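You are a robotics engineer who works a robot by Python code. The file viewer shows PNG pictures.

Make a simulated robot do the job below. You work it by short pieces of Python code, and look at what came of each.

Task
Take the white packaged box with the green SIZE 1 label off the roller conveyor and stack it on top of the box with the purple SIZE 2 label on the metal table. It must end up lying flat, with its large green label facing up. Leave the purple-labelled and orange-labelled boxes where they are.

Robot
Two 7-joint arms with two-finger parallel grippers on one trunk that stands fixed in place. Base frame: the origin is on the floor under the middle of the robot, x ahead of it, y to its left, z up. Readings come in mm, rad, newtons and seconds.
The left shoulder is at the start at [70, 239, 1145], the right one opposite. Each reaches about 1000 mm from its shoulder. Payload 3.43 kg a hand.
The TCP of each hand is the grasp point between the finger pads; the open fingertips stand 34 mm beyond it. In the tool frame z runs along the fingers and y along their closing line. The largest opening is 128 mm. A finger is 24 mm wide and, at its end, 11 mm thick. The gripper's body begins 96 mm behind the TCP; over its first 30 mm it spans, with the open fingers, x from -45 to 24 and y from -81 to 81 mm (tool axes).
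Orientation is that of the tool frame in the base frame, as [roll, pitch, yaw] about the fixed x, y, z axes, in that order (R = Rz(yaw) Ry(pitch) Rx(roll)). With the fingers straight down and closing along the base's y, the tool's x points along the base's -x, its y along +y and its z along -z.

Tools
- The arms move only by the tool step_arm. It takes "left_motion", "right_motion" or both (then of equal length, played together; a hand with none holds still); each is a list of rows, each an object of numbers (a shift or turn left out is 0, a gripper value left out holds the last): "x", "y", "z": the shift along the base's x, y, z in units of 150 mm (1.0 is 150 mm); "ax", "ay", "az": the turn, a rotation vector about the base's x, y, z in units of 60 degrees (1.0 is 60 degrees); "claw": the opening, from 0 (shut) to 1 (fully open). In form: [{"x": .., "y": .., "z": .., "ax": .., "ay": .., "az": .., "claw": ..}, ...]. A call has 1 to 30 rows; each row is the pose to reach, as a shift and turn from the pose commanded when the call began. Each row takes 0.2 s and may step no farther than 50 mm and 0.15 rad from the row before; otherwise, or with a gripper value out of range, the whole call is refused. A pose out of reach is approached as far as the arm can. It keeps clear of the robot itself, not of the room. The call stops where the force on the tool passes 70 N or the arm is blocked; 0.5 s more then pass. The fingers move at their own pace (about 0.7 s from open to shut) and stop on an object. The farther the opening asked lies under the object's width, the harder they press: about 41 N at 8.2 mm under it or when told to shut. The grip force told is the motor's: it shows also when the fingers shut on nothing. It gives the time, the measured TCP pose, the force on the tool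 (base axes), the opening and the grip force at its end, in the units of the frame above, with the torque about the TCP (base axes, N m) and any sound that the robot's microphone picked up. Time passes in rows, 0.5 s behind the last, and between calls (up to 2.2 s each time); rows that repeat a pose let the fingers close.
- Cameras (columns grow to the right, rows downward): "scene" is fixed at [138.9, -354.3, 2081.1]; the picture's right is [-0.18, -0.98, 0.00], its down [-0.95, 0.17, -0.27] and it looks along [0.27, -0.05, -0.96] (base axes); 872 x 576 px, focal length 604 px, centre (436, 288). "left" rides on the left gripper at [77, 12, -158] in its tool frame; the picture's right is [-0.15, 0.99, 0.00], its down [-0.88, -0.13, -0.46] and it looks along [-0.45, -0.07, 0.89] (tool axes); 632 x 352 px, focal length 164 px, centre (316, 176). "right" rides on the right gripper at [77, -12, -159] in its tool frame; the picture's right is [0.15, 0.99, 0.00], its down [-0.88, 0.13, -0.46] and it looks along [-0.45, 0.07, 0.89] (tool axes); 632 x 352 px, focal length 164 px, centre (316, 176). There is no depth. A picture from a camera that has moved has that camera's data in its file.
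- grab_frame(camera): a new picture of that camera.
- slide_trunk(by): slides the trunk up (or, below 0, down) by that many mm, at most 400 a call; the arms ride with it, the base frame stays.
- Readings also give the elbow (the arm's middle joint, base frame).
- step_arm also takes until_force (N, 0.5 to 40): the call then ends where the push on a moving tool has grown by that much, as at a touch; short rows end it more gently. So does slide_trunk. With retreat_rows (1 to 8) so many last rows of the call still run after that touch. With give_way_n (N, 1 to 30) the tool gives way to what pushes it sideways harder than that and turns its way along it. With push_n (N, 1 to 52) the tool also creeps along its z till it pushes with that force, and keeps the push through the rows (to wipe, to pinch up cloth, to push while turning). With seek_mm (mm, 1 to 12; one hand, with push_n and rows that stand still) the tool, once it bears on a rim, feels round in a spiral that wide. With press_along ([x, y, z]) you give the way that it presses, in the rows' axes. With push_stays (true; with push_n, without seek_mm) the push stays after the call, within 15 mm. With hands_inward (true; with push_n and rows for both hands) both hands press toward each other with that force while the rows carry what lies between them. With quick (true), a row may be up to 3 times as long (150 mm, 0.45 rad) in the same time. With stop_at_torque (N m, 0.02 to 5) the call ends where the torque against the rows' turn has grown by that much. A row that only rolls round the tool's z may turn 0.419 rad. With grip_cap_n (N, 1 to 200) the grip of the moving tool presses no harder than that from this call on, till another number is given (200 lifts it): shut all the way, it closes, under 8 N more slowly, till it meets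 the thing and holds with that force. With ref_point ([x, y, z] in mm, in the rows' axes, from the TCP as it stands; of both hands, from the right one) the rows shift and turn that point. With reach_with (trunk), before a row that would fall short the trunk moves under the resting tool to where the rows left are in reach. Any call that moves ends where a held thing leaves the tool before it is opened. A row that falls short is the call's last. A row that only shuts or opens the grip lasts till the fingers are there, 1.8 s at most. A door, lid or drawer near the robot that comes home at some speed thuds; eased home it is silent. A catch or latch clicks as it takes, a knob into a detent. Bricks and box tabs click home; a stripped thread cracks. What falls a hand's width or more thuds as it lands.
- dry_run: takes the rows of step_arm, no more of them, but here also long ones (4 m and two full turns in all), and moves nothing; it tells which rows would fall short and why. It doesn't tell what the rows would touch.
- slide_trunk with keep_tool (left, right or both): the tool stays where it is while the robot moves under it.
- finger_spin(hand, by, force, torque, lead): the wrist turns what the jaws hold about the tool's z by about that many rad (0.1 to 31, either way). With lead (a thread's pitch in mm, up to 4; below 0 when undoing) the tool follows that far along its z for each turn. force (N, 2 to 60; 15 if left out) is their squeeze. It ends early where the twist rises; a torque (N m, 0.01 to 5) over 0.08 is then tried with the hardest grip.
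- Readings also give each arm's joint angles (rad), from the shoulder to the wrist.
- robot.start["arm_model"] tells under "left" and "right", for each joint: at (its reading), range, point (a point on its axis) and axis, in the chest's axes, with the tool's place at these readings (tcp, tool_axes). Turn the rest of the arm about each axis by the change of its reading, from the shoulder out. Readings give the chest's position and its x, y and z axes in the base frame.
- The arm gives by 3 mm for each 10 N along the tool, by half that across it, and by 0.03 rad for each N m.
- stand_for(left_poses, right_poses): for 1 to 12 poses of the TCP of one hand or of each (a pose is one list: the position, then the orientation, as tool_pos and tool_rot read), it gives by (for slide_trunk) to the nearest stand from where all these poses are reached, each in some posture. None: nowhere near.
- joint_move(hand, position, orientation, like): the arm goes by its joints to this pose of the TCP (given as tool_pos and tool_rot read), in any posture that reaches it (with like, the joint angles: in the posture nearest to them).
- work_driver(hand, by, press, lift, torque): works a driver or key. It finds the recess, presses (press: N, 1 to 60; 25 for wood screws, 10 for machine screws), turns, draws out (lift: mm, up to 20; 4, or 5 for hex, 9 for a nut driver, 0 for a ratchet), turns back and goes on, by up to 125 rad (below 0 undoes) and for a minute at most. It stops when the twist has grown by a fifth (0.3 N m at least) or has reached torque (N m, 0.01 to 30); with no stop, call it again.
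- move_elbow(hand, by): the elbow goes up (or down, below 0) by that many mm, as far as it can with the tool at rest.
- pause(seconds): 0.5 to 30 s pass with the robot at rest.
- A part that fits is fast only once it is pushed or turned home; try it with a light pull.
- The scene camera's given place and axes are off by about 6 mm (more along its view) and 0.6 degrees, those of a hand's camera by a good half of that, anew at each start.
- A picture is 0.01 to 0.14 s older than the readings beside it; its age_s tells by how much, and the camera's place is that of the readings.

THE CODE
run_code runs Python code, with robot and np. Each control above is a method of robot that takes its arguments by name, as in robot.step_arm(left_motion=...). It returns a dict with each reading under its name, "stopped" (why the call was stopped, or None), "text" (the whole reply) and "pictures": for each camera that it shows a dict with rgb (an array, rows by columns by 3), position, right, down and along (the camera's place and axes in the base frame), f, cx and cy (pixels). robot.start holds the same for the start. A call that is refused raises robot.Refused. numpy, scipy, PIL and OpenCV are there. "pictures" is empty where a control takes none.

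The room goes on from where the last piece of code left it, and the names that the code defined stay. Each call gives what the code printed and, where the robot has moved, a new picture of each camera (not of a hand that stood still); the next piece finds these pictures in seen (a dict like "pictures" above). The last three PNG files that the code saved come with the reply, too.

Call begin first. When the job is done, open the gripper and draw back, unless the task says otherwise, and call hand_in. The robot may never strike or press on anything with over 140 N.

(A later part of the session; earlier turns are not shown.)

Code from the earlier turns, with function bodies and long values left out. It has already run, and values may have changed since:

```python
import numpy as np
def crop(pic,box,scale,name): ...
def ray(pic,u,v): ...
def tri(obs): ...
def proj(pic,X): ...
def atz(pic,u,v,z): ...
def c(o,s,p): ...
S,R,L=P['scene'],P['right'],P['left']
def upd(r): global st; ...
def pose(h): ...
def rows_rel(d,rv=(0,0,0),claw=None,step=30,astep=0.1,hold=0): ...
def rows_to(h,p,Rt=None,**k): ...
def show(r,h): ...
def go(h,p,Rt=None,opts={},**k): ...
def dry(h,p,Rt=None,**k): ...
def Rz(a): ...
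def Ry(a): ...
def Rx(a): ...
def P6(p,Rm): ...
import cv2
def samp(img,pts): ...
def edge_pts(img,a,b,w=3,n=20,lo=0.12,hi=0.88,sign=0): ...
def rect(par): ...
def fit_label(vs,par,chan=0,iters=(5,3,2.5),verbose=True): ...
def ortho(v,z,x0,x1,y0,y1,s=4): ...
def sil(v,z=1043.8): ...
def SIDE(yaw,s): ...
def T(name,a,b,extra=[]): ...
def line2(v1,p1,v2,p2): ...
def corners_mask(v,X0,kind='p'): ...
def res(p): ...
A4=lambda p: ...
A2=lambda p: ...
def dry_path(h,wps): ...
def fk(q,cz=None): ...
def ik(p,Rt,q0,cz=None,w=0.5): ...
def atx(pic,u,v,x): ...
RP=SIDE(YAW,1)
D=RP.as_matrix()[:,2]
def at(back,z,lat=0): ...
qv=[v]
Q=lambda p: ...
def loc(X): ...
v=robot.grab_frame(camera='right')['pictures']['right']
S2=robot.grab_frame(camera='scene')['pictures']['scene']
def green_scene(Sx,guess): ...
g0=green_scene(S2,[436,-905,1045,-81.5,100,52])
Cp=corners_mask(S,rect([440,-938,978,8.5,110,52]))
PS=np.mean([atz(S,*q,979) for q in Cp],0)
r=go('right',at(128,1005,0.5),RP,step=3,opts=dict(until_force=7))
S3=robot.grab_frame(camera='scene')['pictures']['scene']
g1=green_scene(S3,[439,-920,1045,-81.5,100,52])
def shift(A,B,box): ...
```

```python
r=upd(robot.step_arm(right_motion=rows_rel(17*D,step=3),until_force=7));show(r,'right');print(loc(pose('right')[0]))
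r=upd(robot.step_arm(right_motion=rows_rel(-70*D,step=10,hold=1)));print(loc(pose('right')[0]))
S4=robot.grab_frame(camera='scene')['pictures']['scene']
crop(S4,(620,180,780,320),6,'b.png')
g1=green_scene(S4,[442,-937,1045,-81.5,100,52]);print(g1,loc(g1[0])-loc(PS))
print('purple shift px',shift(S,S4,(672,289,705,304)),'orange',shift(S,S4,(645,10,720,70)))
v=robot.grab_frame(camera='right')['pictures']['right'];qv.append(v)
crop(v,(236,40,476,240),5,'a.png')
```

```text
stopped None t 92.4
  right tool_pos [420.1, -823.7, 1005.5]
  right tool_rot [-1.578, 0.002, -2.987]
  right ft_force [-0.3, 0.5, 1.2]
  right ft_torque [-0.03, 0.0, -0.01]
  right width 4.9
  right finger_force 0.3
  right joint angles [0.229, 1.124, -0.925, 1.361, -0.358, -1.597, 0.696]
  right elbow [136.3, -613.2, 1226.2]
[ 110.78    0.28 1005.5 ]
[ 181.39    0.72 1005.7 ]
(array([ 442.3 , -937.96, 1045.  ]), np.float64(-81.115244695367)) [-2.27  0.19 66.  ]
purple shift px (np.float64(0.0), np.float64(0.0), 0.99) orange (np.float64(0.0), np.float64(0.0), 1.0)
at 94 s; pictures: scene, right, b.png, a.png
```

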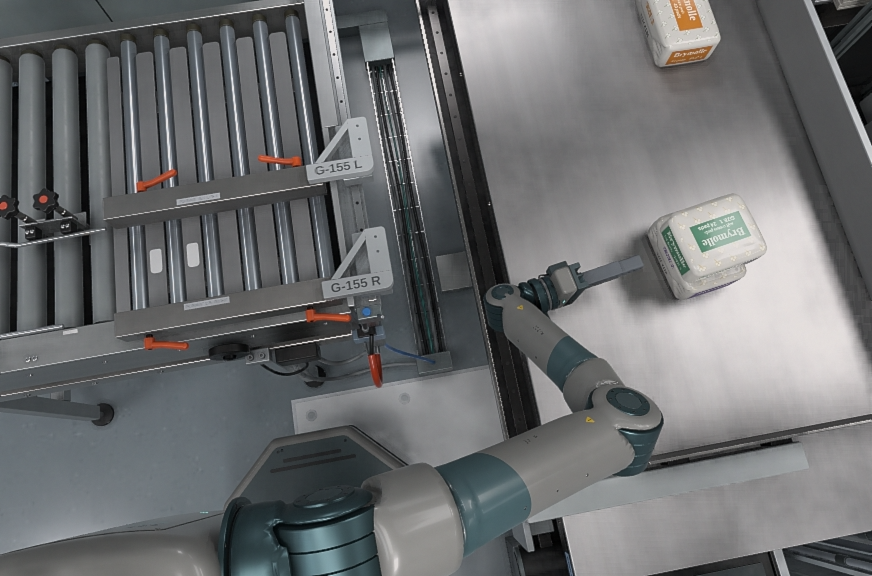

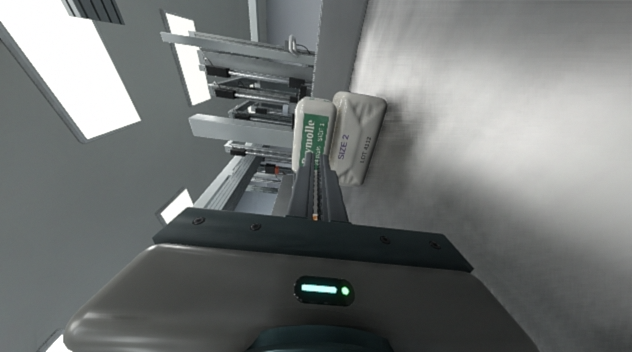

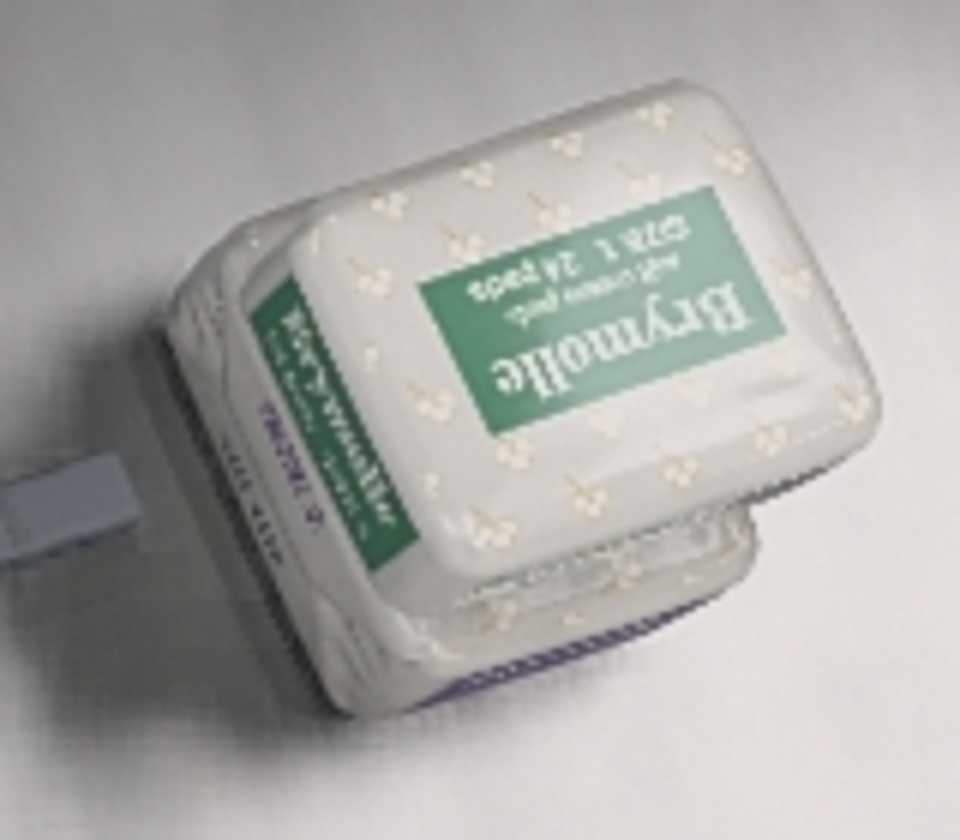

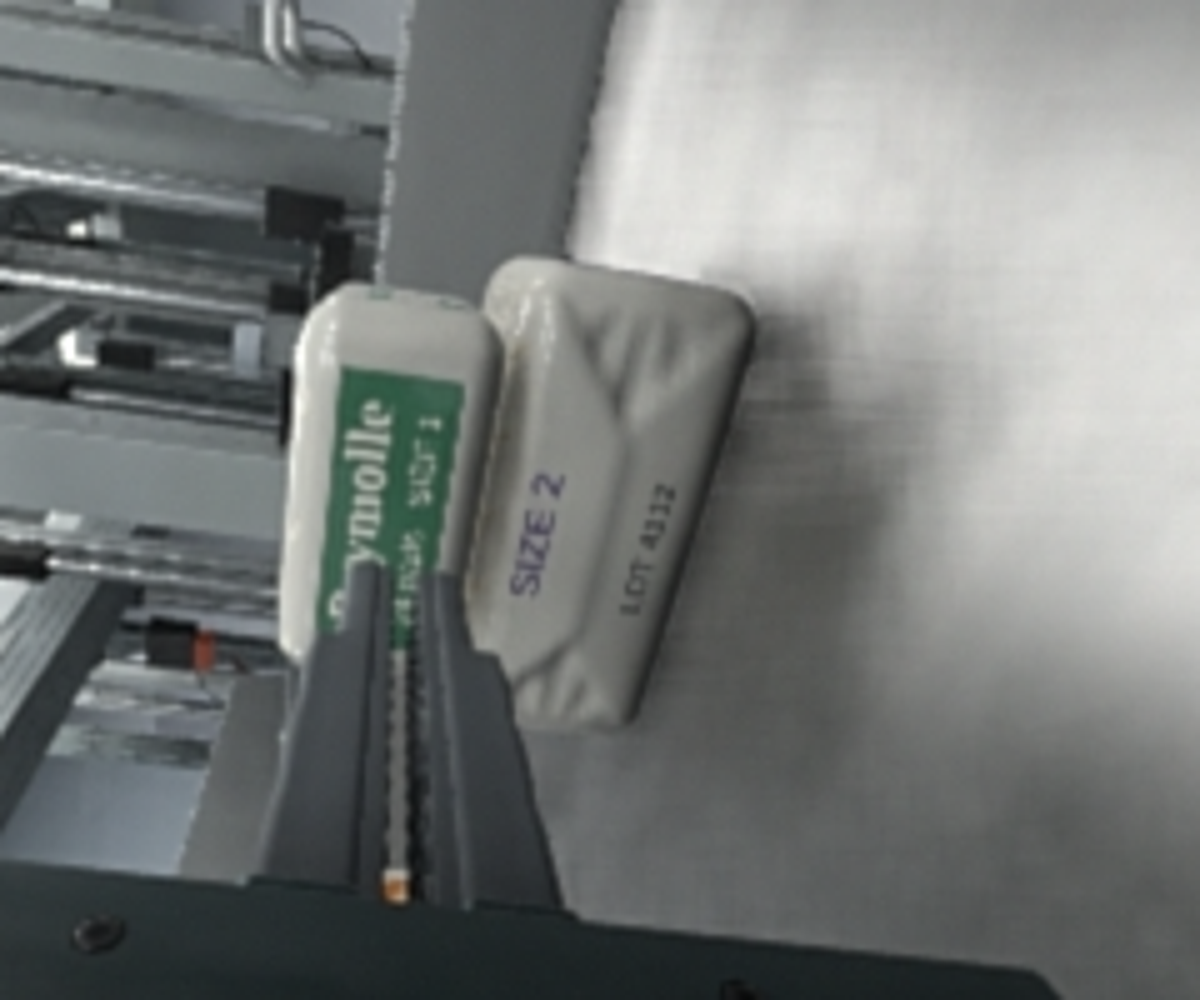

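```python
r=go('right',at(200,1100),RP,step=20)
d=dry('right',[480,-620,1140],SIDE(-50,1))
if 'every row' in d['text']:
    r=go('right',[480,-620,1140],SIDE(-50,1),step=20,claw=1.0,hold=4)
else:
    r=upd(robot.step_arm(right_motion=[{'claw':1.0}]*5))
r=upd(robot.pause(seconds=3));print(r['right_width'],r['right_ft_force'])
S5=robot.grab_frame(camera='scene')['pictures']['scene']
g2=green_scene(S5,[442,-937,1045,-81.5,100,52]);print(g2,loc(g2[0])-loc(PS))
print('purple',shift(S,S5,(672,289,705,304)),'orange',shift(S,S5,(645,10,720,70)),'lever',shift(S,S5,(305,305,355,328)))
```

```text
stopped None t 95.7
  right tool_pos [406.4, -735.4, 1101.2]
  right tool_rot [-1.57, 0.001, -2.996]
  right ft_force [-0.7, 0.2, -0.8]
  right ft_torque [0.03, -0.02, -0.02]
  right width 4.8
  right finger_force 0.1
  right joint angles [0.204, 1.253, -0.883, 1.824, -0.309, -1.936, 0.559]
  right elbow [121.6, -640.3, 1278.2]
every row is in reach
stopped None t 98.2
  right tool_pos [480.9, -620.8, 1138.8]
  right tool_rot [-1.569, -0.002, -2.442]
  right ft_force [-0.7, -0.7, -0.7]
  right ft_torque [0.0, 0.01, -0.03]
  right width 128.1
  right finger_force 0.1
  right joint angles [0.246, 1.321, -0.998, 2.103, -0.579, -1.702, 0.464]
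  right elbow [119.6, -646.3, 1303.5]
128.1 [-0.3, -0.3, 0.8]
(array([ 442.31, -937.88, 1045.  ]), np.float64(-81.25246981768488)) [-2.2   0.22 66.  ]
purple (np.float64(0.0), np.float64(-0.16666666666666696), 0.98) orange (np.float64(0.0), np.float64(0.0), 1.0) lever (np.float64(0.0), np.float64(0.0), 0.96)
at 101 s; pictures: scene, right
```

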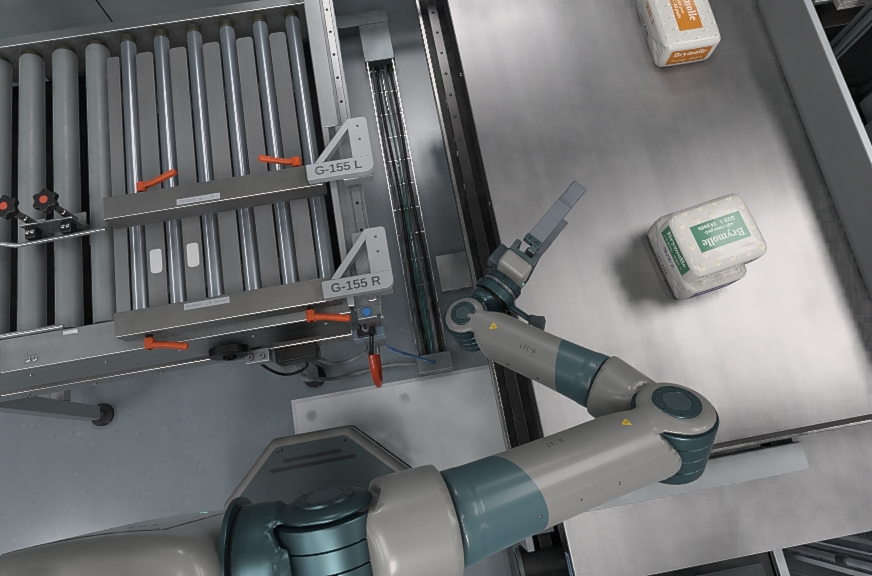

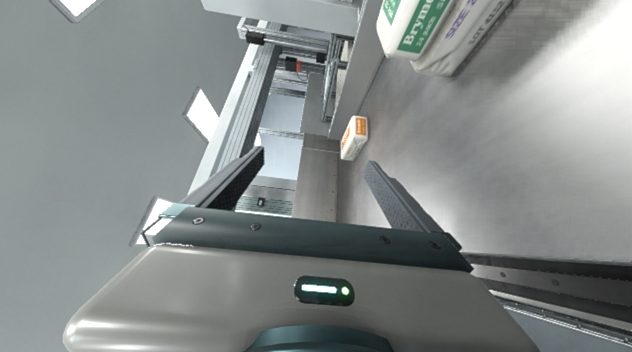

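Request:
hand_in()

```text
Handed in.
```

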